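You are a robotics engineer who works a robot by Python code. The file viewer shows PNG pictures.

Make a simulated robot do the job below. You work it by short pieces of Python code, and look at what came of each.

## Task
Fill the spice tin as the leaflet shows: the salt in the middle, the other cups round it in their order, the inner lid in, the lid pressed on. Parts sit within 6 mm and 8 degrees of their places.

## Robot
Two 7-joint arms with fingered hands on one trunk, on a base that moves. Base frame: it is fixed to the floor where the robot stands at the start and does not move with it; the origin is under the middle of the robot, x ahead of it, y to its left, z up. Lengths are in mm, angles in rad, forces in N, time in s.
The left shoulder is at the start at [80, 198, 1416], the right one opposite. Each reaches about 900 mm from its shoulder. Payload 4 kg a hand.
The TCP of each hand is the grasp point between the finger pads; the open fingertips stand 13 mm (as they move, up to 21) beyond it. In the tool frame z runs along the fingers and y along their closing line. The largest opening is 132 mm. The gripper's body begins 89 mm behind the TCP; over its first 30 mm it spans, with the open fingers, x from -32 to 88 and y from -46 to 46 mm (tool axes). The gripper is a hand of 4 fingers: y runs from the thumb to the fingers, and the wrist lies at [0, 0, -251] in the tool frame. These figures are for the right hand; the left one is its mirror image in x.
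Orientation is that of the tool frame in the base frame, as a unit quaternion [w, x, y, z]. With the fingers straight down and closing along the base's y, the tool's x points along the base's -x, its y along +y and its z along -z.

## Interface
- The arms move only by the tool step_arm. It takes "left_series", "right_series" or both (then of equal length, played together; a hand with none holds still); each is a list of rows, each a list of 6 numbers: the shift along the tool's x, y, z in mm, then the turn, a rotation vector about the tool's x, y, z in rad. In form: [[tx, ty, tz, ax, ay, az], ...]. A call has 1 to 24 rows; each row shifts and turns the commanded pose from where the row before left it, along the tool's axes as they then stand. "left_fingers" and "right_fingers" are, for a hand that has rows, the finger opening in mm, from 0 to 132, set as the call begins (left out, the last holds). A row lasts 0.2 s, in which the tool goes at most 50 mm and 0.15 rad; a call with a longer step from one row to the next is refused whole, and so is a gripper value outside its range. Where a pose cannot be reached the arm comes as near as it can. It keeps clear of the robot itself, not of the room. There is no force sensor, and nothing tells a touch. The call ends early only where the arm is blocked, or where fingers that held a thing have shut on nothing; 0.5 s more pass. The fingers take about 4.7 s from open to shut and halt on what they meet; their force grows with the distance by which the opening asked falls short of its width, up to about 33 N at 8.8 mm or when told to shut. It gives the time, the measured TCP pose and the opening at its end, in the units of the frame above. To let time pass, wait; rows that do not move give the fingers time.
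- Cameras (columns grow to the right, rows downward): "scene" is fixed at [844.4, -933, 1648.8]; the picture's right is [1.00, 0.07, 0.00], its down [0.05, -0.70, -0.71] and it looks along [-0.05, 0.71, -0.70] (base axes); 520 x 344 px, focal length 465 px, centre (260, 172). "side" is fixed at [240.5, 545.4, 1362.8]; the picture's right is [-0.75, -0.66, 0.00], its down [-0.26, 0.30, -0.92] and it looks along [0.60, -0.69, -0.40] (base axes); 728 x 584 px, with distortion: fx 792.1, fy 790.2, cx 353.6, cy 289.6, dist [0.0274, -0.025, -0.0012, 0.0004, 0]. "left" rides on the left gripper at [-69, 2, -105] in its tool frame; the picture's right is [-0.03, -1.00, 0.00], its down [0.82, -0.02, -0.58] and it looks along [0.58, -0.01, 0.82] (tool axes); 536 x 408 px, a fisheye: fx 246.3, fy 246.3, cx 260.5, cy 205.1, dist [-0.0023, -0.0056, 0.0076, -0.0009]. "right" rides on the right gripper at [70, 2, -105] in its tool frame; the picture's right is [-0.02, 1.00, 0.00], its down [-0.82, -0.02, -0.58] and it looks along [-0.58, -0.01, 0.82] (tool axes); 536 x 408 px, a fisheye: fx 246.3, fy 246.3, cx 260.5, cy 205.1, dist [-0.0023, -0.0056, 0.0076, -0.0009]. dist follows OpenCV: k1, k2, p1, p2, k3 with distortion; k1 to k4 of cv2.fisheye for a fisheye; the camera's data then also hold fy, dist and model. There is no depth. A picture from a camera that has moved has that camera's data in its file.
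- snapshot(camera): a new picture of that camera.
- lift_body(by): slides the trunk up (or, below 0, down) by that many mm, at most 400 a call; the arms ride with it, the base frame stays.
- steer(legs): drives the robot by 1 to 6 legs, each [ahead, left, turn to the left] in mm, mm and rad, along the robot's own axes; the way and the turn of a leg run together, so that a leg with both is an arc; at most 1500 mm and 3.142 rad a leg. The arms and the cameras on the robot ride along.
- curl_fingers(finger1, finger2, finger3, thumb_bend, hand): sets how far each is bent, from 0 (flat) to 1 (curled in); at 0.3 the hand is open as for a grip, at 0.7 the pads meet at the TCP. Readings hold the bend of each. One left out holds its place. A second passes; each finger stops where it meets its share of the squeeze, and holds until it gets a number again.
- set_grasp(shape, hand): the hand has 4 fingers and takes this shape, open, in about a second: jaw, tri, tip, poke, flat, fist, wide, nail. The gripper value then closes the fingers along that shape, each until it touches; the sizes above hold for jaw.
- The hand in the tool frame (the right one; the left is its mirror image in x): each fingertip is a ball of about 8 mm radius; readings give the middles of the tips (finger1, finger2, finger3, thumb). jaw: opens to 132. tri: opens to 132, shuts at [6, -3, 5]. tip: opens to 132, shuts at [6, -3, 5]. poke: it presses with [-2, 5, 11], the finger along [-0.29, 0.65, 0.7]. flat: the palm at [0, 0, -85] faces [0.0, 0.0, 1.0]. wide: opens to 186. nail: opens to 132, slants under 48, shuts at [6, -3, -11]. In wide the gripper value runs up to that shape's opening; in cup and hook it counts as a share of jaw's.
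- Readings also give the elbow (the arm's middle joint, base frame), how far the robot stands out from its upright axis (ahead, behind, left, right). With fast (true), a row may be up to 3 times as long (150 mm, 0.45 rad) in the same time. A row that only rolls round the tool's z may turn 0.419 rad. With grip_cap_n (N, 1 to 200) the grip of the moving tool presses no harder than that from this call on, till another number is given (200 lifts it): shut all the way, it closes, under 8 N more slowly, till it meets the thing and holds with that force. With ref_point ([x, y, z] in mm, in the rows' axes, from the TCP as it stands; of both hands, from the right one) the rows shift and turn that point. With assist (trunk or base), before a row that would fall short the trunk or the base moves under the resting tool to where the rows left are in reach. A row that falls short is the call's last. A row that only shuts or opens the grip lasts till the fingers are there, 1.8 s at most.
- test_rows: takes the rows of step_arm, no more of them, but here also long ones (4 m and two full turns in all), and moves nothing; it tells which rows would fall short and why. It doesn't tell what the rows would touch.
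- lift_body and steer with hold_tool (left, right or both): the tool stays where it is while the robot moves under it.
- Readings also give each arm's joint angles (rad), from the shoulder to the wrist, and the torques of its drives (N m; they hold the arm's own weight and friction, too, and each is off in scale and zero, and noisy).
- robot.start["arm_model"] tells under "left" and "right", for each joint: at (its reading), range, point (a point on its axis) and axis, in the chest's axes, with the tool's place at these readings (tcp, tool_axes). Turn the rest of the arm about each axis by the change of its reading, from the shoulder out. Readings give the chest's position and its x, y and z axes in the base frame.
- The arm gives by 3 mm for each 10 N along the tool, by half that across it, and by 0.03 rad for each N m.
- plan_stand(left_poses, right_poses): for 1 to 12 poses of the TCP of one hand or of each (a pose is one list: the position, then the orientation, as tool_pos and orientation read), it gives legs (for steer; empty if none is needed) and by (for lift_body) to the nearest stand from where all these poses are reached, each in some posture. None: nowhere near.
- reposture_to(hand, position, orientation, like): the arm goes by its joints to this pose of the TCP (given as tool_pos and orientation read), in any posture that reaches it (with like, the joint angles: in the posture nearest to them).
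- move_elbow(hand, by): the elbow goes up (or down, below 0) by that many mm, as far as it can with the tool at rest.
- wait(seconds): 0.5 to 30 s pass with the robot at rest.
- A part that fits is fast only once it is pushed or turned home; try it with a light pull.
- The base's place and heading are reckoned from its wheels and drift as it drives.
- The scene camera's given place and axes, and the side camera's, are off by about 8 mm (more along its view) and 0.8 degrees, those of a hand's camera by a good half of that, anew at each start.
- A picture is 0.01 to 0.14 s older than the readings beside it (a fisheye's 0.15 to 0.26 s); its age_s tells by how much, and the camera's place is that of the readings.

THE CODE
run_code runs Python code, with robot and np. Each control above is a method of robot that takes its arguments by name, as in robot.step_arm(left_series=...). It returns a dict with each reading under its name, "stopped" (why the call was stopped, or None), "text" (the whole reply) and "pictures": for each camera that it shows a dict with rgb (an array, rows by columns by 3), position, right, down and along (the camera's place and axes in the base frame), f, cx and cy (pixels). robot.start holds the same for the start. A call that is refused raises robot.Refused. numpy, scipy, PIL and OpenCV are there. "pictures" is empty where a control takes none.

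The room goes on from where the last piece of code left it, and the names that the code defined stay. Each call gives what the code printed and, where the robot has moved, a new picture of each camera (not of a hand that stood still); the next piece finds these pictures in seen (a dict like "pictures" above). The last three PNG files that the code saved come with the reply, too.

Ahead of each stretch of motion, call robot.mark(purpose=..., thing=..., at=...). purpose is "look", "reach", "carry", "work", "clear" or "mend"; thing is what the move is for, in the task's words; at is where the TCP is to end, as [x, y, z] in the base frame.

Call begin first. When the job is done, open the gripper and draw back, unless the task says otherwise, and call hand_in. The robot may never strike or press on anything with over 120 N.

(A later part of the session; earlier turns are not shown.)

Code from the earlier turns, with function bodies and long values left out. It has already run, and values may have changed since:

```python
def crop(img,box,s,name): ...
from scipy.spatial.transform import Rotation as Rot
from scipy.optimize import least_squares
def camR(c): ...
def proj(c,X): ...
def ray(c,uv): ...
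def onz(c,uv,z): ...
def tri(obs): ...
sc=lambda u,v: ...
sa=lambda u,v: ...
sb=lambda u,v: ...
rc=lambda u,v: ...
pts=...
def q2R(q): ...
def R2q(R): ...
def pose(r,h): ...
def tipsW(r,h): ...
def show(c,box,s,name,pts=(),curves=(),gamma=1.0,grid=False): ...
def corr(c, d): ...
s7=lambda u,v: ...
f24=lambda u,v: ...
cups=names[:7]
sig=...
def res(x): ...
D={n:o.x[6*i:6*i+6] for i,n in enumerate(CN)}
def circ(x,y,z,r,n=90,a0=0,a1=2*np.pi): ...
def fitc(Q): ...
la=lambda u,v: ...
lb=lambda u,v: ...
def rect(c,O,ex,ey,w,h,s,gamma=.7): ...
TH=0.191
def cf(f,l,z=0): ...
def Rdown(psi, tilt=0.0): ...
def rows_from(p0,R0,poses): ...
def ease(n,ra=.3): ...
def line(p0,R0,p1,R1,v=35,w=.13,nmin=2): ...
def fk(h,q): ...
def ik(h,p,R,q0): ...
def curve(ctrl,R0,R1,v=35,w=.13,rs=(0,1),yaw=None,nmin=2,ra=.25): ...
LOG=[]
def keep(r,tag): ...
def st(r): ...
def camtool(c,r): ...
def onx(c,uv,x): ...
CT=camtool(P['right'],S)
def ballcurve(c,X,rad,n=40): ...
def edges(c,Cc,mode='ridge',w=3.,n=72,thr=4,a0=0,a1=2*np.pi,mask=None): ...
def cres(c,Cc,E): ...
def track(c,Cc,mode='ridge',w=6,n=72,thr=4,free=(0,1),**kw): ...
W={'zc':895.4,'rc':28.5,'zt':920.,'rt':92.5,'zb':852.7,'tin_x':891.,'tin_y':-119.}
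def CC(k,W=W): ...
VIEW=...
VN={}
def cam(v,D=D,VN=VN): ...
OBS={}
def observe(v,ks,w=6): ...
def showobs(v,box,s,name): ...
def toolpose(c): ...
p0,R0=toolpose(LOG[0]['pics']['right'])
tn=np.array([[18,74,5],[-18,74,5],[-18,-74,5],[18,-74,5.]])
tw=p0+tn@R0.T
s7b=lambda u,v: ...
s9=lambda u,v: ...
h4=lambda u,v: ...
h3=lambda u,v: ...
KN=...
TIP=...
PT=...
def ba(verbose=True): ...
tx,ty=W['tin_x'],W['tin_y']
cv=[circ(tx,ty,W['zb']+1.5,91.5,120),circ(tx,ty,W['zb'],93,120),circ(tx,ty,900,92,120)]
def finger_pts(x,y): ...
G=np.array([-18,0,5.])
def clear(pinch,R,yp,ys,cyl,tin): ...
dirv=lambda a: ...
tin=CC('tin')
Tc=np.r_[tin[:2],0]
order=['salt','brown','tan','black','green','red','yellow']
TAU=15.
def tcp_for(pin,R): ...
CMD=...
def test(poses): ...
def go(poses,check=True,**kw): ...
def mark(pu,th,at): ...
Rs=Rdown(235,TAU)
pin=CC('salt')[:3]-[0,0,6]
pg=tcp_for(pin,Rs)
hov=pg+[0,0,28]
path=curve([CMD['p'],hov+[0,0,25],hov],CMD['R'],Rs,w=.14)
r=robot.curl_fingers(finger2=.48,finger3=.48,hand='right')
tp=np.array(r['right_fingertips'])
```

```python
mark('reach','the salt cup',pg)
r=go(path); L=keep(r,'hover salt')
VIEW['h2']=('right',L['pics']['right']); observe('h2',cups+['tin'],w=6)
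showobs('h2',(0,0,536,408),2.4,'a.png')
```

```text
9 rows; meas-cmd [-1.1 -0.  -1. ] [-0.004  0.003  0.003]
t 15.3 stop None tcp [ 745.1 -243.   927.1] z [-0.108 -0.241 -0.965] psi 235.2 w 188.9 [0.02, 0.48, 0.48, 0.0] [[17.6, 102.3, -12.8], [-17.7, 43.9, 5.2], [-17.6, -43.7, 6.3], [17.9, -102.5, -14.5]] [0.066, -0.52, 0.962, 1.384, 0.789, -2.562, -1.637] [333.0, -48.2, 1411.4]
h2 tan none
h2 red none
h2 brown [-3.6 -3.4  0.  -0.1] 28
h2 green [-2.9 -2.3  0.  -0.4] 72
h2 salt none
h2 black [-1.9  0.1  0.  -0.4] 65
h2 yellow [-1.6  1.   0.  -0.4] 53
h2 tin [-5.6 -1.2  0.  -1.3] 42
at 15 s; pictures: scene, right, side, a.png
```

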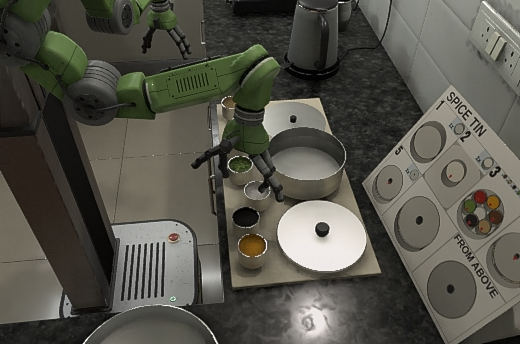

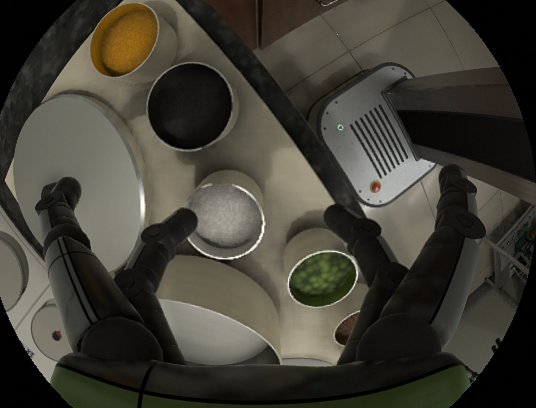

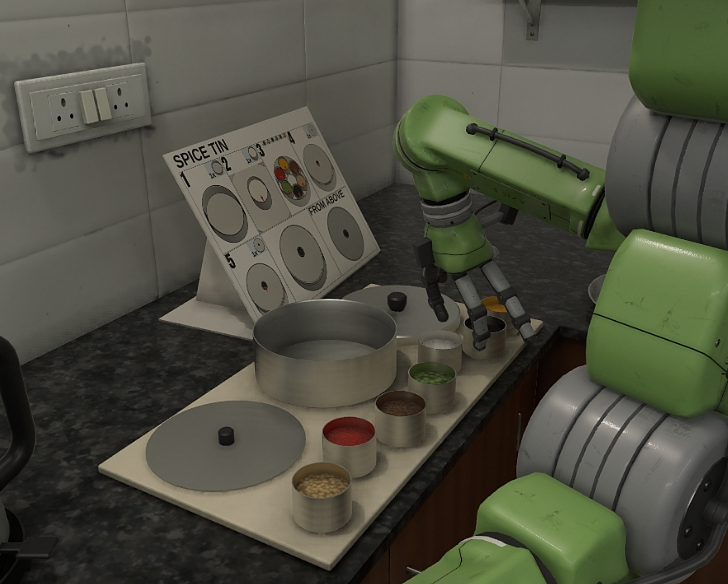

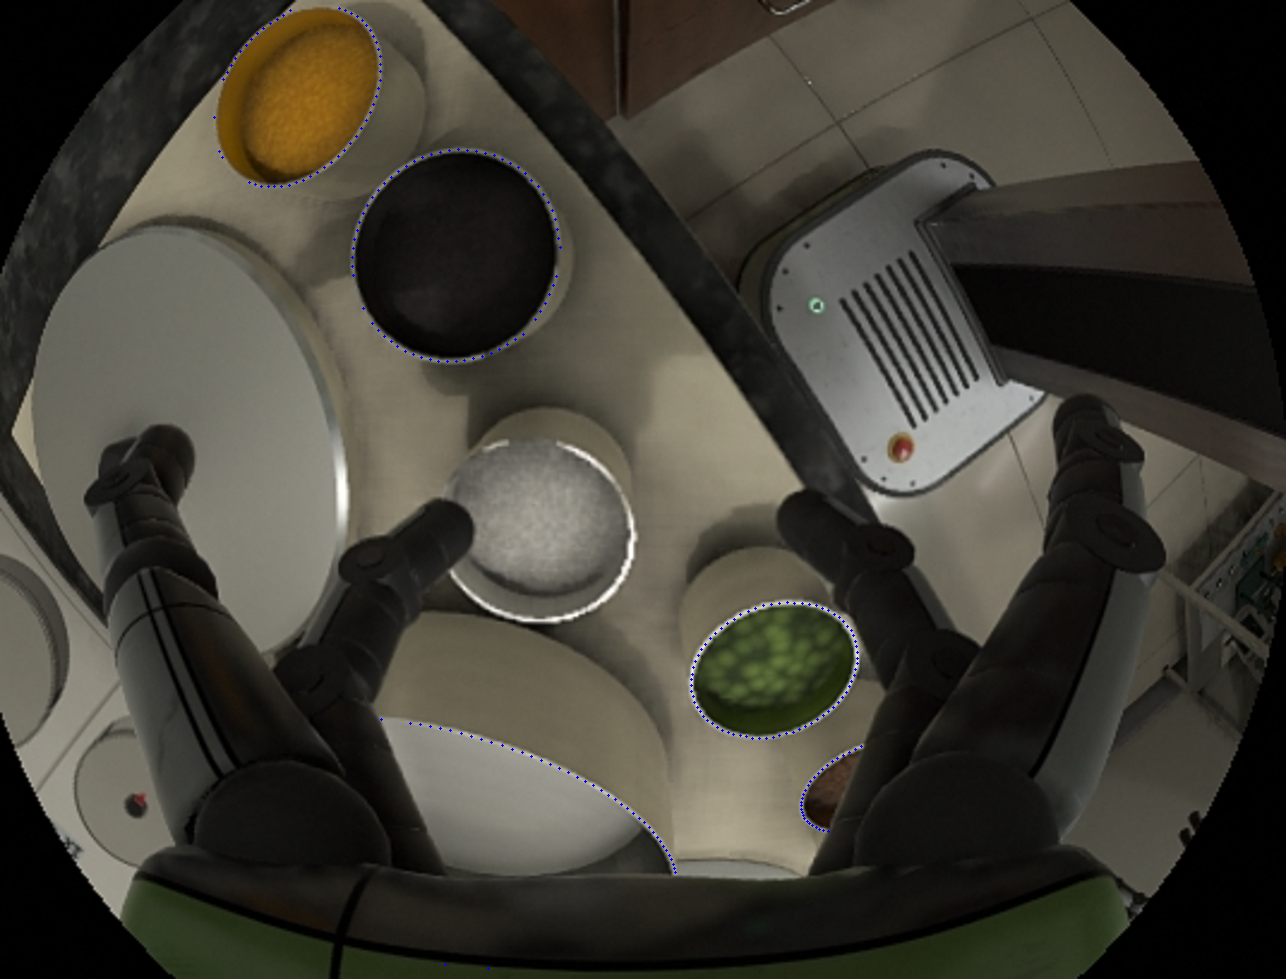

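```python
X=onz(cam('h2'),f24(540,530),W['zc'])[0]; print(X)
W['salt2_x'],W['salt2_y']=X[:2]
observe('h2',['salt2'])
VIEW['sc2']=('scene',L['pics']['scene']); observe('sc2',['salt2','black','yellow','green','tin','tan'],w=4)
for k in ['black','yellow','green','tin','tan']: OBS.pop(('sc2',k),None)
ba()
c=corr(L['pics']['side'],D['side']); show(c,(380,230,560,420),6,'a.png',pts=[tipsW(r,'right')],curves=[circ(*CC('salt2')),circ(*CC('salt'))],gamma=.7)
```

```text
[ 777.409 -229.207  896.58 ]
h2 salt2 [ 2.6  1.   0.  -0.6] 53
sc2 salt2 [ 5.6  2.1  0.  -0.3] 65
sc2 black [-0.6  0.1  0.   0.5] 61
sc2 yellow [-0.1 -0.3  0.  -0.2] 64
sc2 green [ 0.1 -0.3  0.  -0.1] 68
sc2 tin [0.  0.2 0.  0.1] 149
sc2 tan [-0.5 -0.   0.  -0.5] 41
cost 114.5163118655399 2378
{'zc': (896.1, 0.8), 'rc': (28.4, 0.1), 'zt': (920.3, 0.7), 'rt': (91.9, 0.5), 'zb': (853.5, 1.0), 'tin_x': (886.9, 0.9), 'tin_y': (-118.5, 0.9), 'tan_x': (689.4, 1.1), 'tan_y': (91.5, 1.7), 'red_x': (726.4, 0.9), 'red_y': (12.0, 1.3), 'brown_x': (720.8, 0.7), 'brown_y': (-68.3, 1.0), 'green_x': (736.6, 0.5), 'green_y': (-148.3, 0.7), 'salt_x': (752.3, 0.5), 'salt_y': (-228.3, 0.5), 'black_x': (765.1, 0.5), 'black_y': (-306.3, 0.6), 'yellow_x': (785.4, 0.6), 'yellow_y': (-376.7, 0.8), 'c1_x': (637.8, 1.3), 'c1_y': (135.8, 2.0), 'c2_x': (930.4, 1.9), 'c2_y': (192.5, 2.3), 'c3_x': (752.8, 0.9), 'c3_y': (-447.9, 1.3), 'c4_x': (1043.7, 1.8), 'c4_y': (-391.4, 1.5), 'salt2_x': (782.6, 0.5), 'salt2_y': (-227.5, 0.5)}
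scene [-5.792 -0.613  7.103 -0.003  0.002 -0.006] [2.485 1.914 4.735 0.002 0.002 0.002]
side [ 4.913 -0.898  5.062  0.012 -0.017  0.004] [2.785 1.578 4.919 0.002 0.003 0.002]
right [-0.707  0.189  1.196 -0.002  0.001  0.008] [0.44  0.364 0.623 0.002 0.002 0.002]
h0 [-0.094 -1.256 -0.336  0.     0.001 -0.002]
h1 [ 1.358 -0.299  0.625  0.     0.002 -0.001]
h2 [-0.888  1.232 -0.867 -0.001 -0.002  0.005]
at 15 s; pictures: a.png
```

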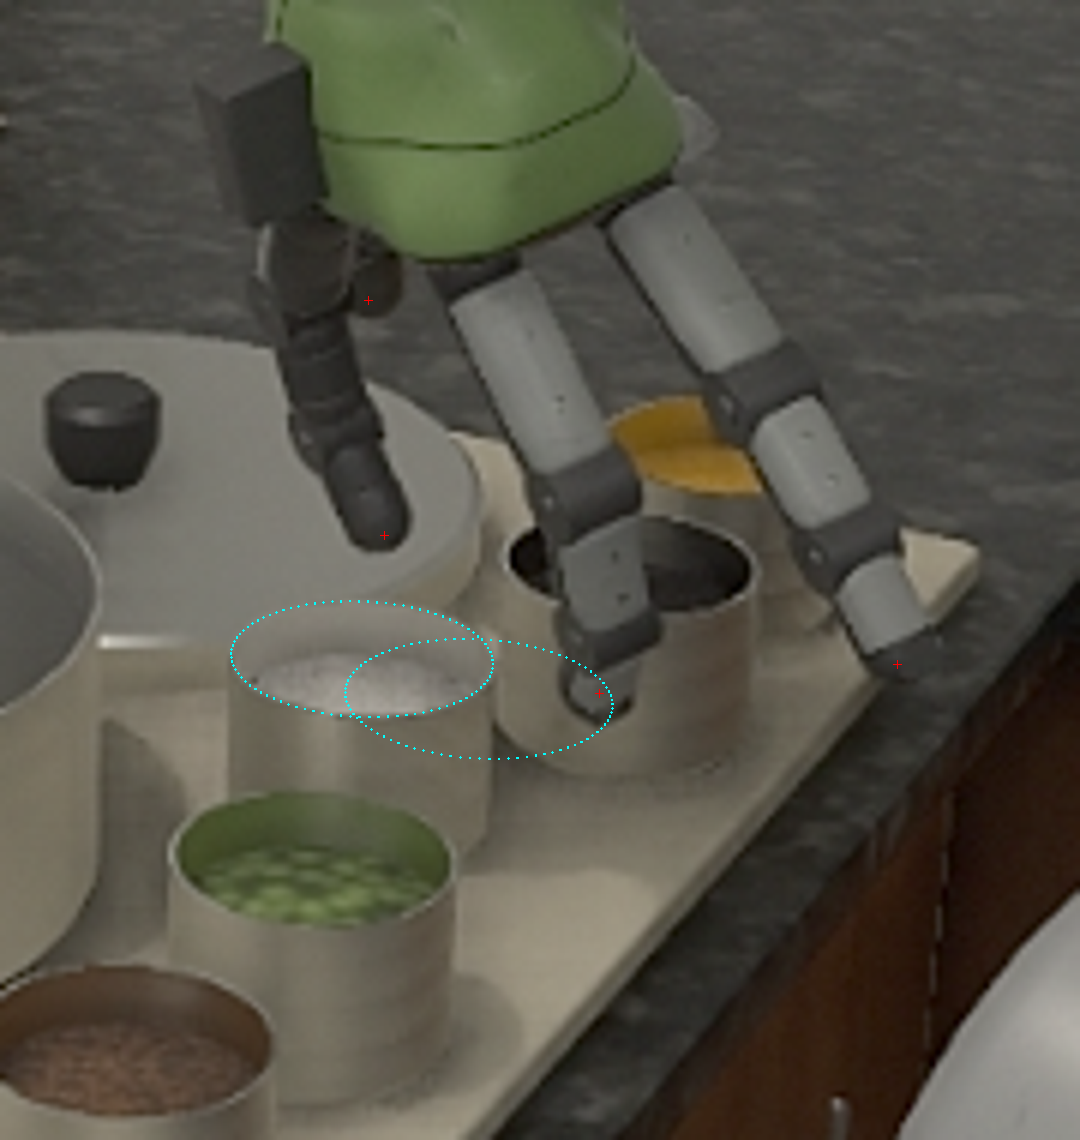

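```python
CT['position']=np.array([69.7,2.4,-105.4]); ba()
def actual(v):
    c=cam(v); ctc=corr(CT,D['right']); R=camR(c).T@camR(ctc); u,_,vt=np.linalg.svd(R); R=u@vt
    return c['position']-R@ctc['position'],R
def offset(v):
    pa,Ra=actual(v); off=pa+Ra@G-(CMD['p']+CMD['R']@G)
    print('pinch',(pa+Ra@G).round(1),'off',off.round(1),'rot',Rot.from_matrix(Ra@CMD['R'].T).as_rotvec()); return off
off=offset('h2')
pin=CC('salt2')[:3]-[0,0,6]
for a in (225,235,245,255): print(a,{k:round(float(v),1) for k,v in clear(pin,Rdown(a,TAU),44,102,[(*CC(j)[:3],28.9) for j in order[1:]],CC('tin')).items()})
for a in (235,): print(a,{k:round(float(v),1) for k,v in clear(np.r_[CC('tin')[:2],893],Rdown(a,TAU),44,102,[],CC('tin')).items()})
for tau in (15,20,25,30,35): print(tau,[round(float(clear(np.r_[CC('tin')[:2],893],Rdown(a,tau),44,ys,[],CC('tin'))['spare-tin']),1) for ys in (44,55,74,102)])
```

```text
cost 113.67091117075127 2378
{'zc': (896.1, 0.8), 'rc': (28.5, 0.1), 'zt': (920.4, 0.7), 'rt': (92.0, 0.5), 'zb': (853.5, 1.0), 'tin_x': (886.7, 0.9), 'tin_y': (-118.0, 0.9), 'tan_x': (688.9, 1.1), 'tan_y': (92.3, 1.7), 'red_x': (725.9, 0.9), 'red_y': (12.7, 1.3), 'brown_x': (720.4, 0.7), 'brown_y': (-67.7, 1.0), 'green_x': (736.2, 0.5), 'green_y': (-147.8, 0.7), 'salt_x': (752.0, 0.5), 'salt_y': (-227.9, 0.5), 'black_x': (764.8, 0.5), 'black_y': (-306.0, 0.6), 'yellow_x': (785.1, 0.6), 'yellow_y': (-376.5, 0.8), 'c1_x': (637.2, 1.3), 'c1_y': (136.6, 2.0), 'c2_x': (930.1, 1.9), 'c2_y': (193.5, 2.3), 'c3_x': (752.5, 0.9), 'c3_y': (-447.8, 1.3), 'c4_x': (1043.7, 1.8), 'c4_y': (-391.1, 1.5), 'salt2_x': (782.3, 0.5), 'salt2_y': (-227.1, 0.5)}
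scene [-5.819 -0.767  6.289 -0.003  0.002 -0.006] [2.486 1.915 4.733 0.002 0.002 0.002]
side [ 4.929 -0.74   3.345  0.012 -0.018  0.004] [2.788 1.581 4.917 0.002 0.003 0.002]
right [-0.056  0.058  0.849 -0.002  0.001  0.008] [0.44  0.363 0.623 0.002 0.002 0.002]
h0 [-0.304 -1.255 -0.402  0.     0.001 -0.002]
h1 [ 1.148 -0.295  0.559  0.     0.001 -0.001]
h2 [-1.071  1.548 -0.667 -0.001 -0.002  0.005]
pinch [ 752.8 -228.3  919.4] off [0.1 0.  0.8] rot [-0.002  0.005 -0.002]
225 {'pinch-cup': 14.4, 'pinch-tin': 38.6, 'spare-cup': 40.4, 'spare-tin': 77.4}
235 {'pinch-cup': 20.2, 'pinch-tin': 29.7, 'spare-cup': 54.1, 'spare-tin': 67.8}
245 {'pinch-cup': 26.7, 'pinch-tin': 21.3, 'spare-cup': 66.0, 'spare-tin': 55.6}
255 {'pinch-cup': 34.3, 'pinch-tin': 13.5, 'spare-cup': 65.6, 'spare-tin': 41.3}
235 {'pinch-cup': 99.0, 'pinch-tin': 29.7, 'spare-cup': 99.0, 'spare-tin': 1.8}
15 [24.3, 18.3, 1.6, 1.8]
20 [26.2, 18.8, 2.0, 2.8]
25 [28.0, 19.4, 2.5, 3.7]
30 [29.4, 20.1, 3.0, 4.6]
35 [30.4, 20.9, 3.7, 5.4]
at 15 s; pictures: none, as the robot has not moved
```

```python
def locate(v,ks,w=6,free=()):
    # pose of a hand view from known rims; 'free' rims are solved too
    VN.pop(v,None)
    for k in list(OBS):
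        if k[0]==v: del OBS[k]
    observe(v,list(ks)+list(free),w)
    fr=[k for k in free if (v,k) in OBS]
    def f(x):
        c=cam(v,D,{v:x[:6]}); w_=dict(W)
        for i,k in enumerate(fr): w_[k+'_x'],w_[k+'_y']=x[6+2*i:8+2*i]
        return np.concatenate([x[:6]/[1.2,1.2,.8,.003,.003,.003]]+[cres(c,CC(k,w_),E)/.8 for (vv,k),E in OBS.items() if vv==v])
    o=least_squares(f,np.r_[np.zeros(6),[W[k+s] for k in fr for s in('_x','_y')]],x_scale='jac'); VN[v]=o.x[:6]
    for i,k in enumerate(fr): W[k+'_x'],W[k+'_y']=o.x[6+2*i:8+2*i]; print(k,o.x[6+2*i:8+2*i].round(1))
    print('VN',VN[v],'rms',round(float(np.sqrt((o.fun[6:]**2).mean())*.8),2))
def view(r,tag):
    L=keep(r,tag); v='h%d'%(len(LOG)-1); VIEW[v]=('right',L['pics']['right']); L['cmd']=dict(CMD); return v,L
Rs=Rdown(235,22); pin=CC('salt2')[:3]-[0,0,5]; pg=tcp_for(pin,Rs)-off
mark('reach','the salt cup',pg)
r=go(curve([CMD['p'],pg+[0,0,29],pg+[0,0,16],pg],CMD['R'],Rs,v=10,rs=(0,.7)))
v,L=view(r,'at salt'); locate(v,['black','yellow','green','tin','brown'],free=['salt2']); off=offset(v); showobs(v,(0,0,536,408),2.4,'a.png')
```

```text
7 rows; meas-cmd [-1.  -0.1 -1.6] [ 0.001  0.001 -0.001]
t 17.0 stop None tcp [ 775.2 -240.8  900.1] z [-0.154 -0.341 -0.928] psi 235.0 w 188.9 [0.02, 0.48, 0.48, 0.0] [[17.6, 102.3, -12.8], [-17.7, 43.9, 5.2], [-17.6, -43.7, 6.3], [17.9, -102.5, -14.5]] [0.009, -0.309, 0.836, 1.192, 0.653, -2.499, -1.632] [333.1, -48.2, 1411.4]
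h3 black [-0.3  2.   0.  -1. ] 71
h3 yellow [-1.1  4.5  0.  -1.1] 34
h3 green [ 0.3 -1.7  0.  -0.6] 32
h3 tin [-1.6 -1.9  0.  -0.1] 32
h3 brown none
h3 salt2 [-0.9 -0.1  0.  -0.7] 46
salt2 [ 782.2 -227.1]
VN [-0.312  1.14  -3.399  0.006 -0.002 -0.001] rms 0.22
pinch [ 782.6 -227.4  892.6] off [ 0.4 -0.3  2.3] rot [-0.004  0.002  0.   ]
at 17 s; pictures: scene, right, side, a.png
```

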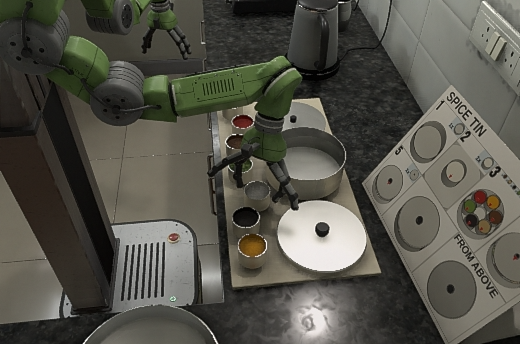

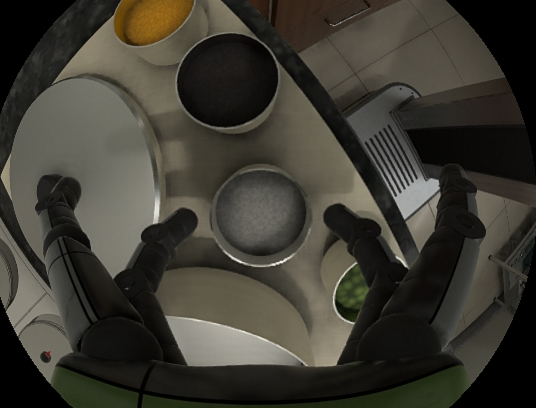

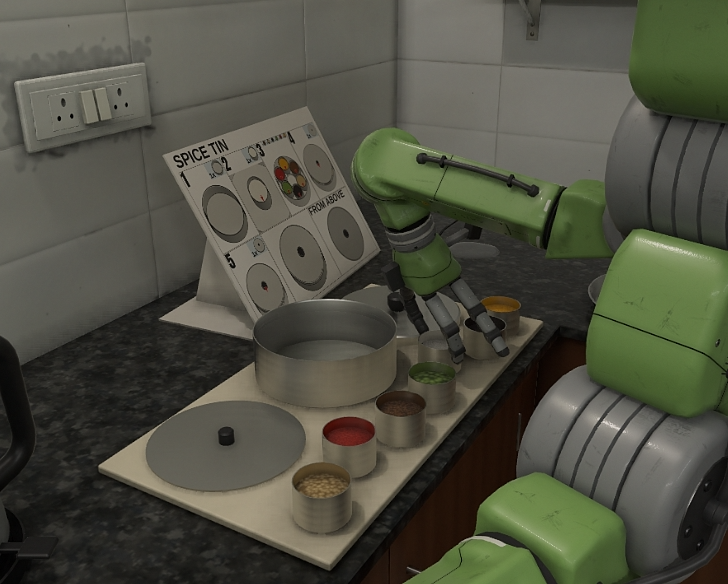

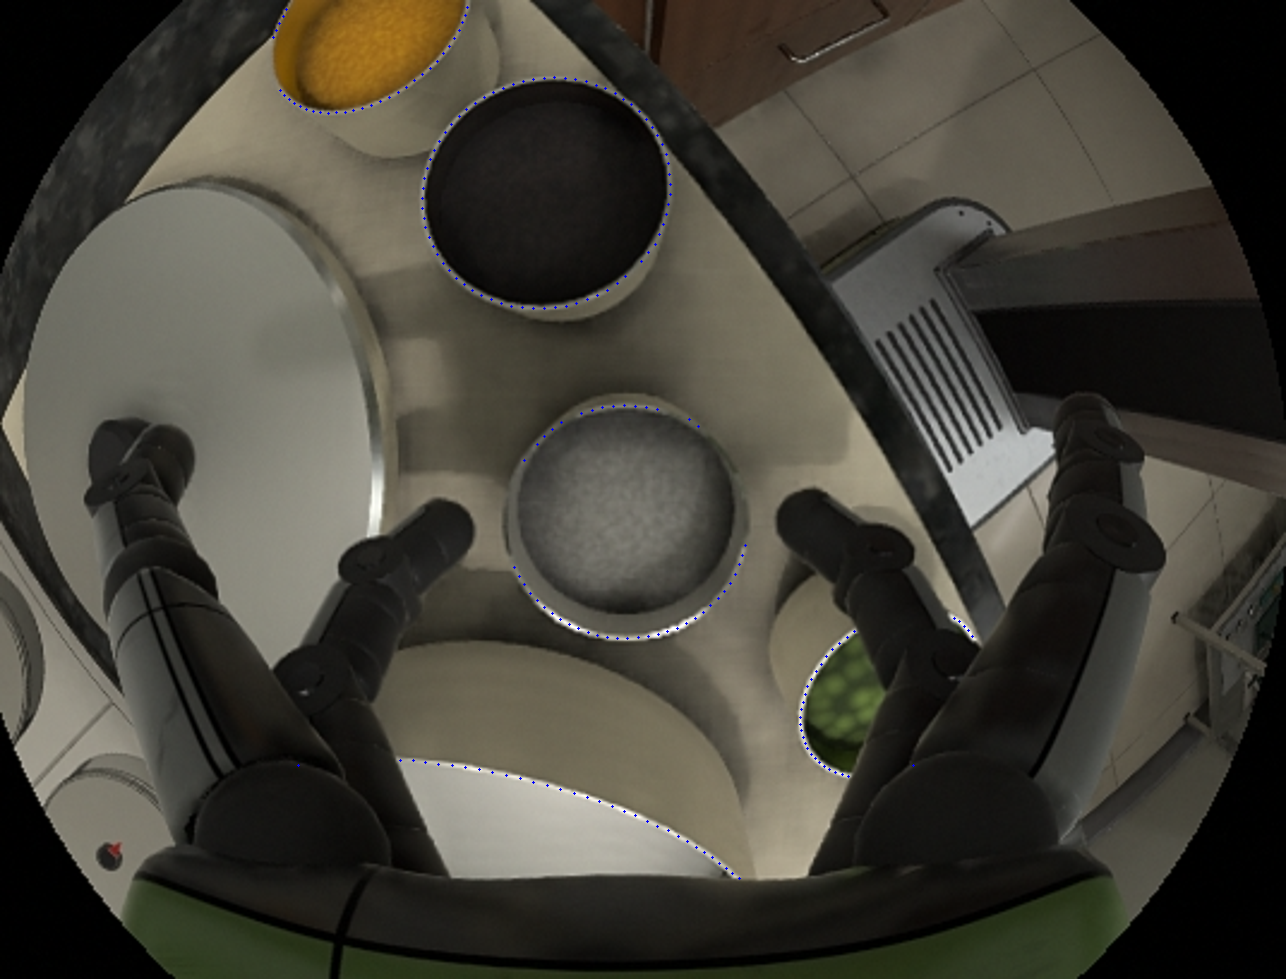

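```python
ba(); off=offset(v)
pa,Ra=actual(v); tw=pa+np.array(r['right_fingertips'])@Ra.T
c=corr(L['pics']['side'],D['side']); show(c,(390,280,530,390),9,'a.png',curves=[circ(*CC('salt2'))]+[ballcurve(c,x,8) for x in tw],gamma=.6)
c=corr(L['pics']['scene'],D['scene']); show(c,(200,140,320,230),10,'b.png',curves=[circ(*CC('salt2'))]+[ballcurve(c,x,8) for x in tw],gamma=.6)
```

```text
cost 136.6143007131444 2599
{'zc': (895.1, 0.7), 'rc': (28.6, 0.1), 'zt': (919.4, 0.7), 'rt': (92.6, 0.4), 'zb': (852.2, 1.0), 'tin_x': (887.3, 0.9), 'tin_y': (-117.1, 0.8), 'tan_x': (688.3, 1.0), 'tan_y': (94.5, 1.6), 'red_x': (725.6, 0.8), 'red_y': (14.4, 1.3), 'brown_x': (720.0, 0.6), 'brown_y': (-66.5, 0.9), 'green_x': (735.8, 0.5), 'green_y': (-147.1, 0.6), 'salt_x': (751.7, 0.4), 'salt_y': (-227.8, 0.5), 'black_x': (764.7, 0.5), 'black_y': (-306.3, 0.5), 'yellow_x': (785.0, 0.6), 'yellow_y': (-377.3, 0.8), 'c1_x': (636.3, 1.3), 'c1_y': (139.1, 1.9), 'c2_x': (930.9, 1.8), 'c2_y': (196.2, 2.2), 'c3_x': (752.2, 0.8), 'c3_y': (-449.0, 1.2), 'c4_x': (1045.2, 1.7), 'c4_y': (-392.0, 1.4), 'salt2_x': (782.2, 0.5), 'salt2_y': (-226.9, 0.5)}
scene [-5.712 -0.276  0.945 -0.002  0.002 -0.005] [2.454 1.906 4.484 0.002 0.002 0.002]
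side [ 3.956 -0.065 -2.689  0.012 -0.017  0.004] [2.713 1.574 4.658 0.002 0.003 0.002]
right [ 0.038  0.258 -0.069 -0.     0.     0.007] [0.423 0.351 0.599 0.001 0.002 0.002]
h0 [-0.168 -1.68   0.019 -0.001  0.001 -0.002]
h1 [ 1.293 -0.682  0.977 -0.     0.002 -0.001]
h2 [-0.962  1.169  0.196 -0.002 -0.001  0.005]
h3 [-0.341  0.607 -2.301  0.004 -0.002 -0.001]
pinch [ 782.6 -227.3  891.5] off [ 0.4 -0.2  1.2] rot [-0.002  0.001  0.   ]
at 17 s; pictures: a.png, b.png
```

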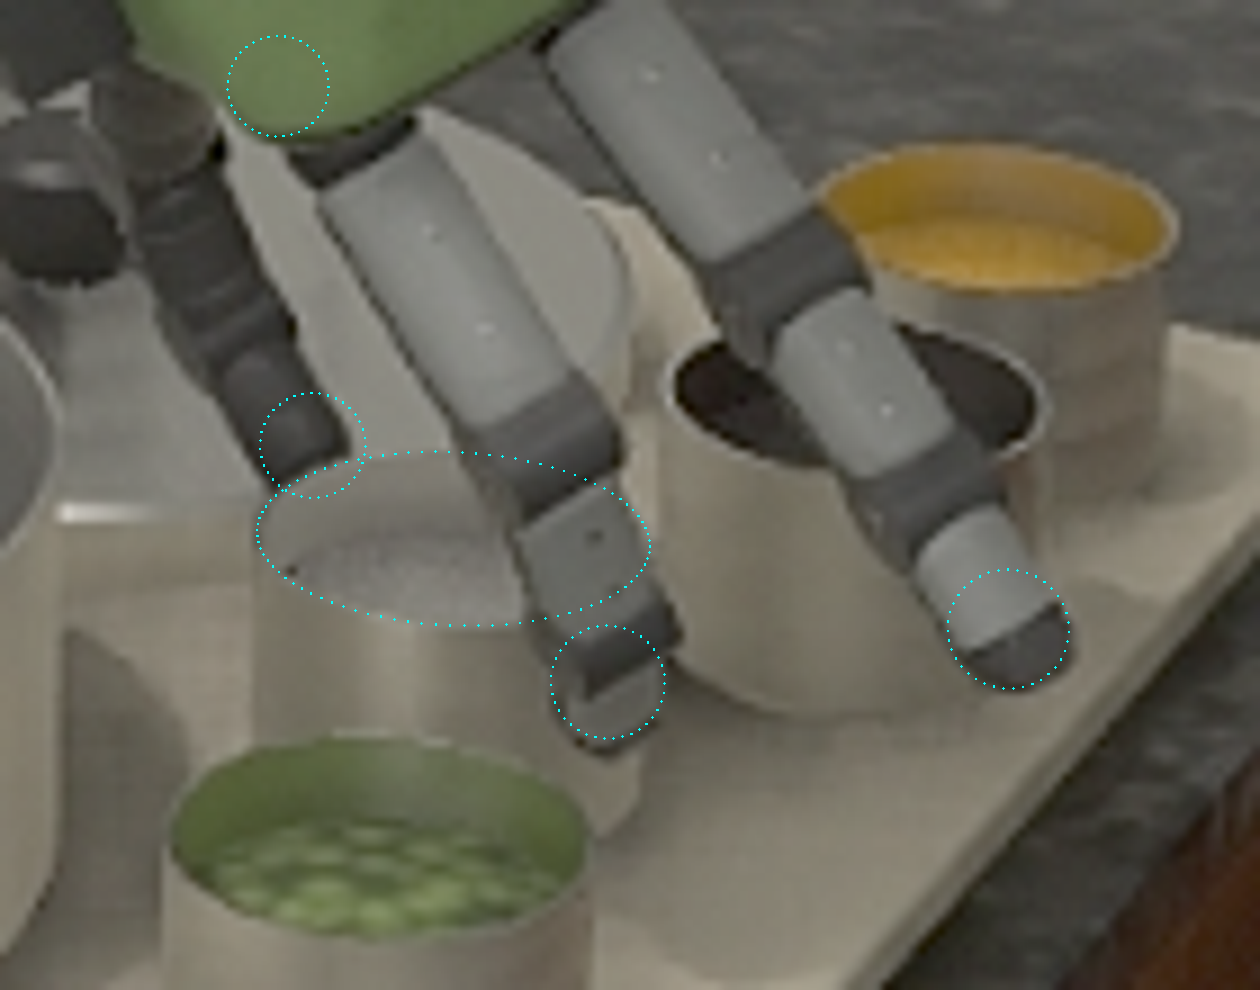

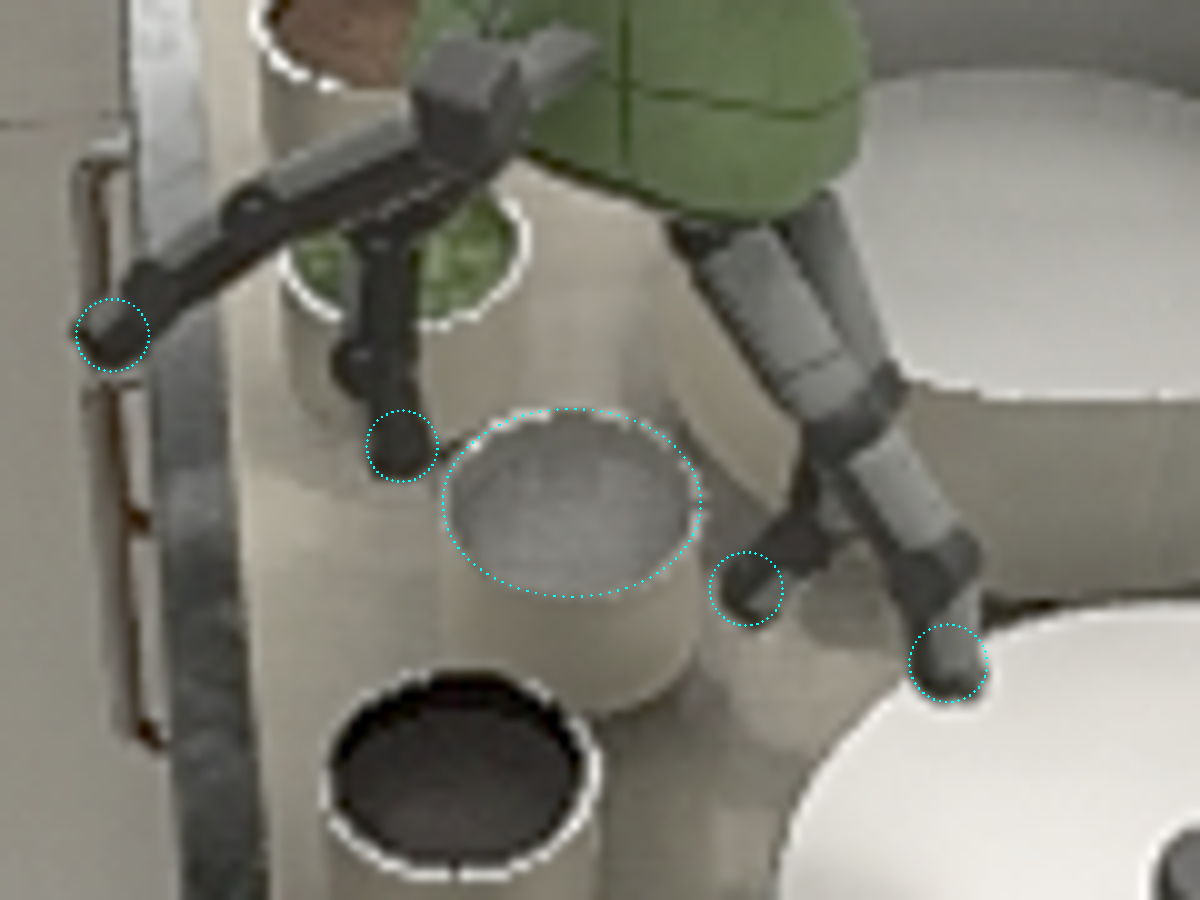

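```python
pg=CMD['p']+[-.3,.2,-1.5]; mark('reach','the salt cup',pg)
r=go([(pg,CMD['R'])])
r=robot.curl_fingers(finger2=.58,finger3=.58,hand='right'); st(r)
v,L=view(r,'salt pinched'); W['salt3_x'],W['salt3_y']=W['salt2_x'],W['salt2_y']
locate(v,['black','yellow','green','tin'],free=['salt3']); off=offset(v); showobs(v,(100,100,420,320),4,'a.png')
```

```text
1 rows; meas-cmd [ 0.9 -0.5 -1.5] [ 0.003 -0.001 -0.001]
t 17.5 stop None tcp [ 776.8 -241.   898.7] z [-0.152 -0.34  -0.928] psi 234.9 w 188.9 [0.02, 0.48, 0.48, 0.0] [[17.6, 102.3, -12.8], [-17.7, 43.9, 5.2], [-17.6, -43.7, 6.3], [17.9, -102.5, -14.5]] [0.007, -0.307, 0.831, 1.192, 0.648, -2.492, -1.635] [333.0, -48.1, 1411.4]
t 18.6 stop None tcp [ 777.2 -241.   898.8] z [-0.152 -0.34  -0.928] psi 234.9 w 188.9 [0.02, 0.53, 0.57, 0.0] [[17.6, 102.3, -12.8], [-17.9, 36.4, 5.6], [-17.7, -30.0, 5.0], [17.9, -102.5, -14.5]] [0.007, -0.307, 0.833, 1.192, 0.648, -2.492, -1.635] [333.2, -48.2, 1411.4]
h4 black [ 0.2 -0.3  0.   0.1] 68
h4 yellow [ 0.4 -0.7  0.   0.1] 31
h4 green [-0.1  1.4  0.   0.3] 34
h4 tin [2.9 2.8 0.  2.5] 26
h4 salt3 [-0.1  0.8  0.   0.2] 51
salt3 [ 781.8 -226.5]
VN [ 0.349 -0.081  0.996  0.002 -0.001 -0.   ] rms 0.22
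pinch [ 782.7 -226.5  886.8] off [ 0.8  0.4 -2. ] rot [0.    0.001 0.001]
at 19 s; pictures: scene, side, a.png
```

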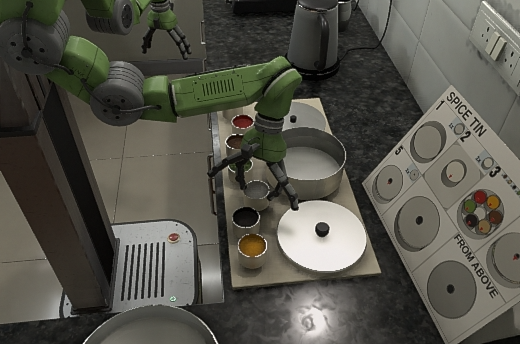

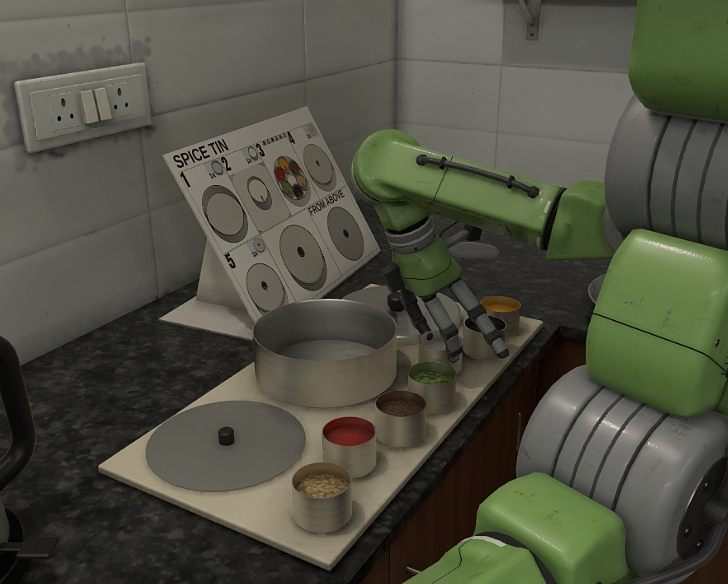

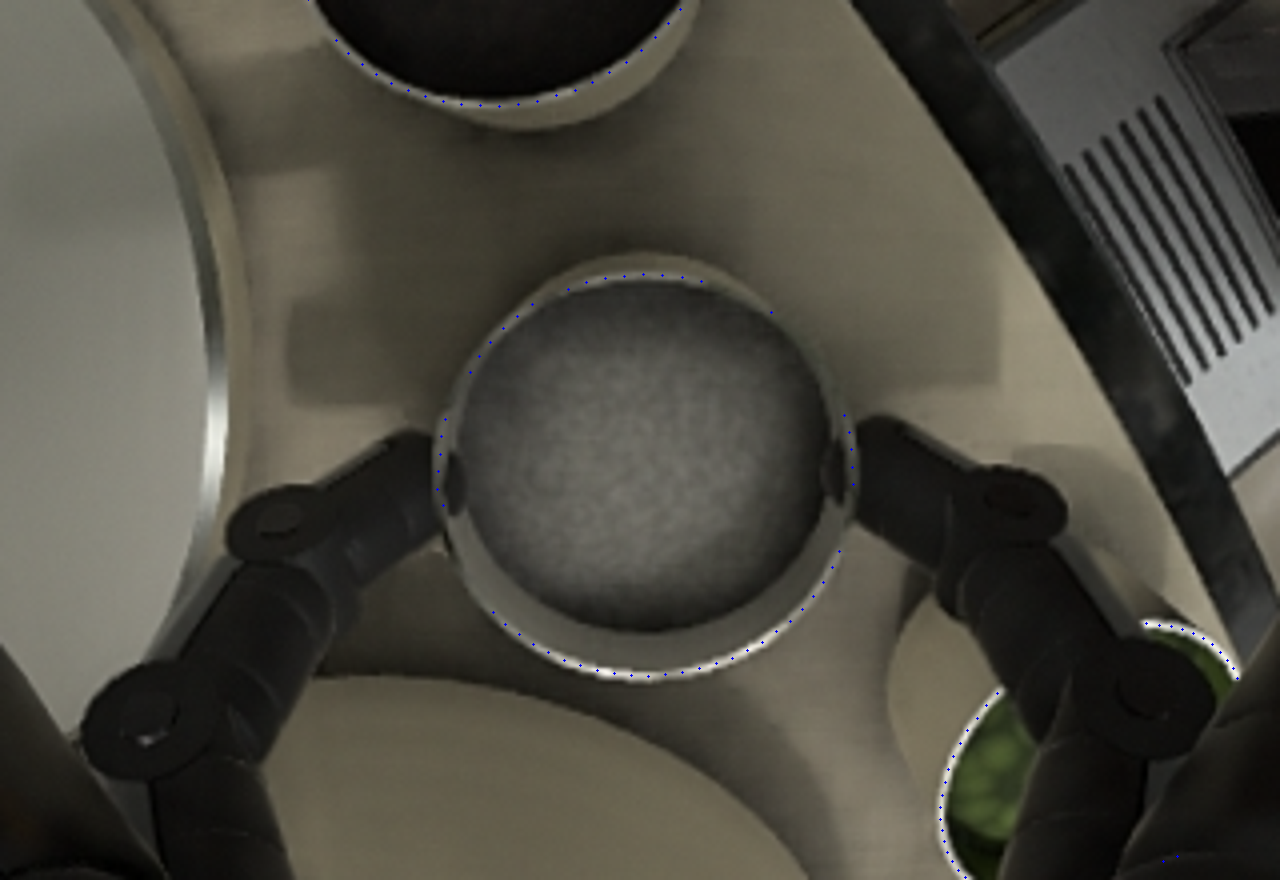

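```python
import time
print([ (l['tag'],l['pics']['right']['age_s'],l['pics']['right']['position']) for l in LOG])
time.sleep(1.0)
v,L=view(r,'salt pinched 2'); print(L['pics']['right']['age_s'],L['pics']['right']['position'])
W['salt4_x'],W['salt4_y']=W['salt2_x'],W['salt2_y']
locate(v,['black','yellow','green','tin'],free=['salt4']); off=offset(v); showobs(v,(100,100,420,320),4,'a.png')
```

```text
[('over salt', 0.191, array([ 685.7, -240.3, 1092.4])), ('preshape', 0.189, array([ 684.3, -242. , 1092.8])), ('hover salt', 0.189, array([ 726.7, -278.8, 1047.8])), ('at salt', 0.213, array([ 764. , -262.5, 1024.4])), ('salt pinched', 0.219, array([ 764.6, -262.3, 1023. ]))]
0.219 [ 764.6 -262.3 1023. ]
h5 black [ 0.2 -0.3  0.   0.1] 69
h5 yellow [ 0.3 -0.7  0.   0.1] 31
h5 green [-0.1  1.4  0.   0.3] 34
h5 tin [3.  2.7 0.  2.5] 26
h5 salt4 [-0.1  0.8  0.   0.2] 51
salt4 [ 781.8 -226.5]
VN [ 0.342 -0.072  0.986  0.002 -0.001 -0.   ] rms 0.22
pinch [ 782.7 -226.5  886.8] off [ 0.8  0.4 -2. ] rot [0.    0.001 0.001]
at 19 s; pictures: a.png
```

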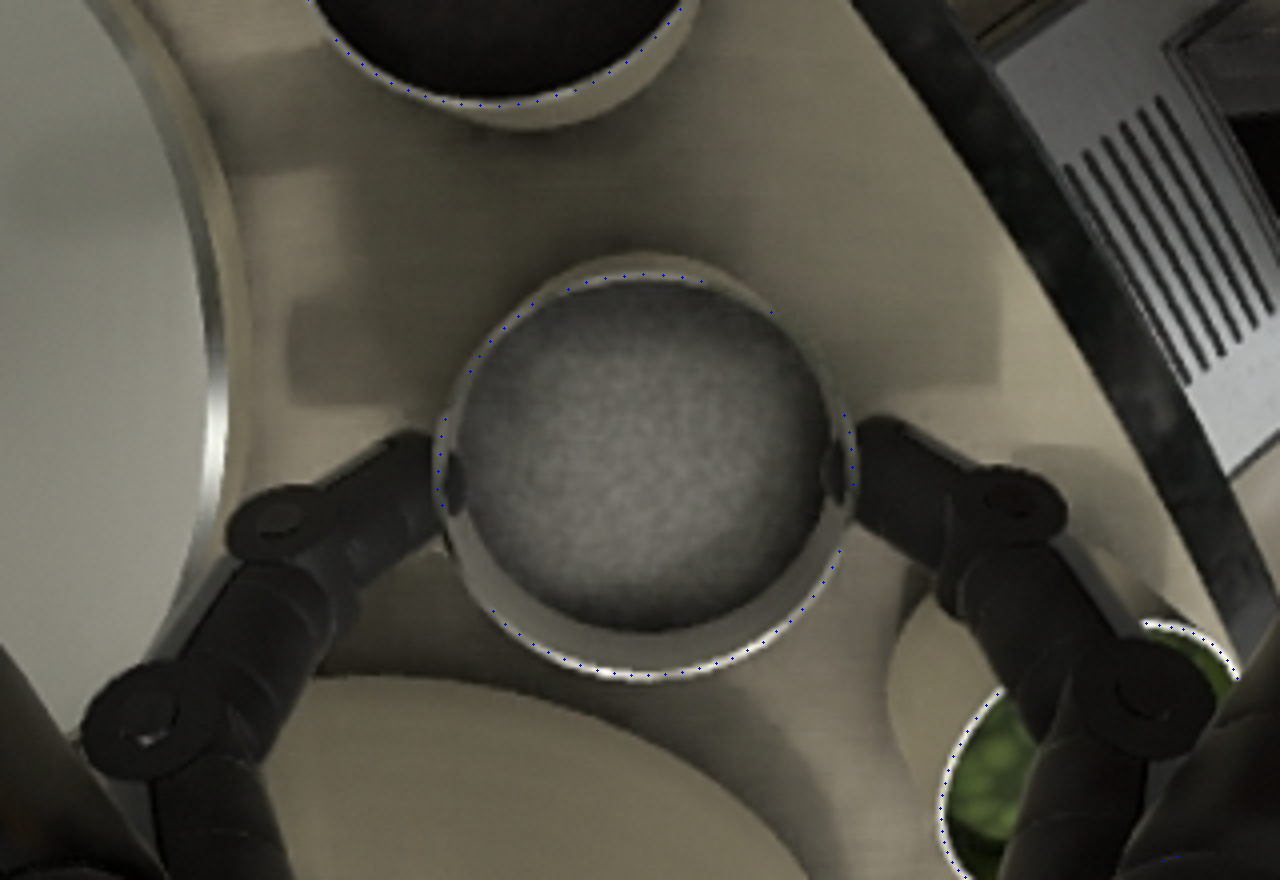

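```python
for k in list(OBS):
    if k[0]=='h5': del OBS[k]
LOOSE={'h0':2,'h2':4,'h3':5}
import inspect
def ba(verbose=True):
    used=set(k for (v,k) in OBS)|set(k for v,k,u in PT)
    wk=[k for k in W if '_' not in k or k.rsplit('_',1)[0] in used]; hv=[v for v in VIEW if VIEW[v][0]=='right' and any(vv==v for vv,_ in OBS)]; cn=['scene','side','right']
    def un(x):
        w=dict(zip(wk,x)); i=len(wk); d={n:x[i+6*j:i+6*j+6] for j,n in enumerate(cn)}; i+=18
        return w,d,{n:x[i+6*j:i+6*j+6] for j,n in enumerate(hv)}
    def f(x):
        w,d,vn=un(x); cs={v:cam(v,d,vn) for v in set(v for v,_ in OBS)}
        r=[d[n]/sig[n] for n in cn]+[vn[n]/[.8,.8,.5,.002,.002,.002]/LOOSE.get(n,1) for n in hv]+[[(w['fl']-2.5)/3]]
        for (v,k),E in OBS.items(): r.append(cres(cs[v],CC(k,w),E)/.8)
        for v,X,u,s in KN: r.append((proj(cs[v],X)[0]-u)/s)
        ct=corr(CT,d['right'])
        for X,u in TIP: r.append((proj(ct,X)[0]-u)/1.5)
        for v,k,u in PT: r.append((proj(cs[v],[w[k+'_x'],w[k+'_y'],w['zb']])[0]-u)/.5)
        return np.concatenate(r)
    x0=np.concatenate([[W[k] for k in wk]]+[D[n] for n in cn]+[VN.get(n,np.zeros(6)) for n in hv])
    o=least_squares(f,x0,x_scale='jac',max_nfev=4); w,d,vn=un(o.x); W.update(w); D.update(d); VN.update(vn)
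    if verbose:
        print('cost',round(o.cost),len(o.fun)); print({k:round(float(W[k]),2) for k in wk if '_' not in k or k[:3] in('tin','in.')})
        print('right',D['right'])
        for n in hv[-4:]: print(n,VN[n])
W['fl']=2.5
def CC(k,W=W): return np.array([W[k+'_x'],W[k+'_y']]+([W['zt'],W['rt']] if k.startswith('tin') else [W['zc']+(W['fl'] if k.startswith('in.') else 0),W['rc']]))
ba(); off=offset('h4')
pa,Ra=actual('h4'); held=Ra.T@(CC('salt3')[:3]-pa); print('held',held)
def hold(path,n=2): return path+[path[-1]]*n
Rp=Rdown(250,22); tgt=np.r_[CC('tin')[:2],W['zc']+W['fl']]; pp=tgt-Rp@held
p0=CMD['p']; up=np.array([0,0,1.])
path=curve([p0,p0+70*up,p0+(pp-p0)*.15+100*up,pp+100*up,pp+45*up,pp+14*up],CMD['R'],Rp,v=28,rs=(.1,.7))
def cupclear(path,held,cyl,tin,rad=29.2,h=43):
    out=[]
    for p,R in path:
        X=p+R@held; zb_=X[2]-h; m=99
        for x,y,z,rr in cyl: m=min(m,np.hypot(max(np.hypot(X[0]-x,X[1]-y)-rr-rad,0),max(zb_-z,0)))
        m=min(m,np.hypot(max(abs(np.hypot(X[0]-tin[0],X[1]-tin[1])-tin[3])-.6-rad,0),max(zb_-tin[2],0)))
        out.append(round(float(m),1))
    return out
print(cupclear(path,held,[CC(j) for j in order[1:]],CC('tin')),test(path))
mark('carry','the salt cup',pp)
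r=robot.curl_fingers(finger1=.42,thumb_bend=.42,hand='right'); st(r)
tp=np.array(r['right_fingertips']); assert 62<tp[1,1]-tp[2,1]<71
r=go(hold(path)); v,L=view(r,'salt over tin')
locate(v,['tin']); off=offset(v); showobs(v,(0,0,536,408),2.4,'a.png')
```

```text
cost 120 2790
{'zc': 896.0, 'rc': 28.48, 'zt': 920.25, 'rt': 92.08, 'zb': 853.37, 'tin_x': 887.01, 'tin_y': -117.83, 'fl': 2.5}
right [ 0.378  0.29   1.037  0.    -0.     0.007]
h1 [ 1.09  -0.196  0.358 -0.001  0.002 -0.   ]
h2 [-1.666  1.824 -0.902 -0.001 -0.     0.007]
h3 [-0.888  1.448 -3.585  0.006 -0.001  0.001]
h4 [-0.09   0.192 -0.298  0.001 -0.001  0.001]
pinch [ 783.1 -226.6  888.1] off [ 1.2  0.3 -0.7] rot [ 0.001  0.001 -0.001]
held [-14.734   1.122  -2.16 ]
[23.0, 23.3, 24.7, 25.3, 27.2, 31.8, 34.1, 35.3, 46.6, 61.1, 62.3, 62.3, 62.3, 62.3] every row is in reach
t 19.9 stop None tcp [ 777.  -241.   898.7] z [-0.152 -0.34  -0.928] psi 234.9 w 106.9 [0.36, 0.55, 0.54, 0.43] [[18.1, 62.2, 5.7], [-18.1, 33.4, 5.8], [-17.7, -34.6, 6.4], [17.9, -59.8, 6.1]] [0.007, -0.307, 0.831, 1.194, 0.648, -2.491, -1.635] [333.1, -48.1, 1411.4]
16 rows; meas-cmd [-0.8 -1.2  2. ] [-0.004  0.002  0.003]
t 23.1 stop None tcp [ 885.  -133.5  918. ] z [-0.06  -0.374 -0.925] psi 250.2 w 105.5 [0.37, 0.55, 0.54, 0.44] [[18.1, 62.2, 5.7], [-18.1, 33.4, 5.8], [-17.7, -34.6, 6.4], [18.5, -57.7, 6.1]] [-0.195, 0.197, 0.609, 0.86, 0.543, -2.365, -1.773] [332.3, -46.4, 1411.9]
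h6 tin [-0.   0.4  0.  -0.8] 83
VN [ 0.001 -0.347 -1.166  0.001 -0.001 -0.   ] rms 0.17
pinch [ 888.  -118.5  905.3] off [-0.1 -0.8  0.7] rot [-0.005  0.001  0.002]
at 23 s; pictures: scene, right, side, a.png
```

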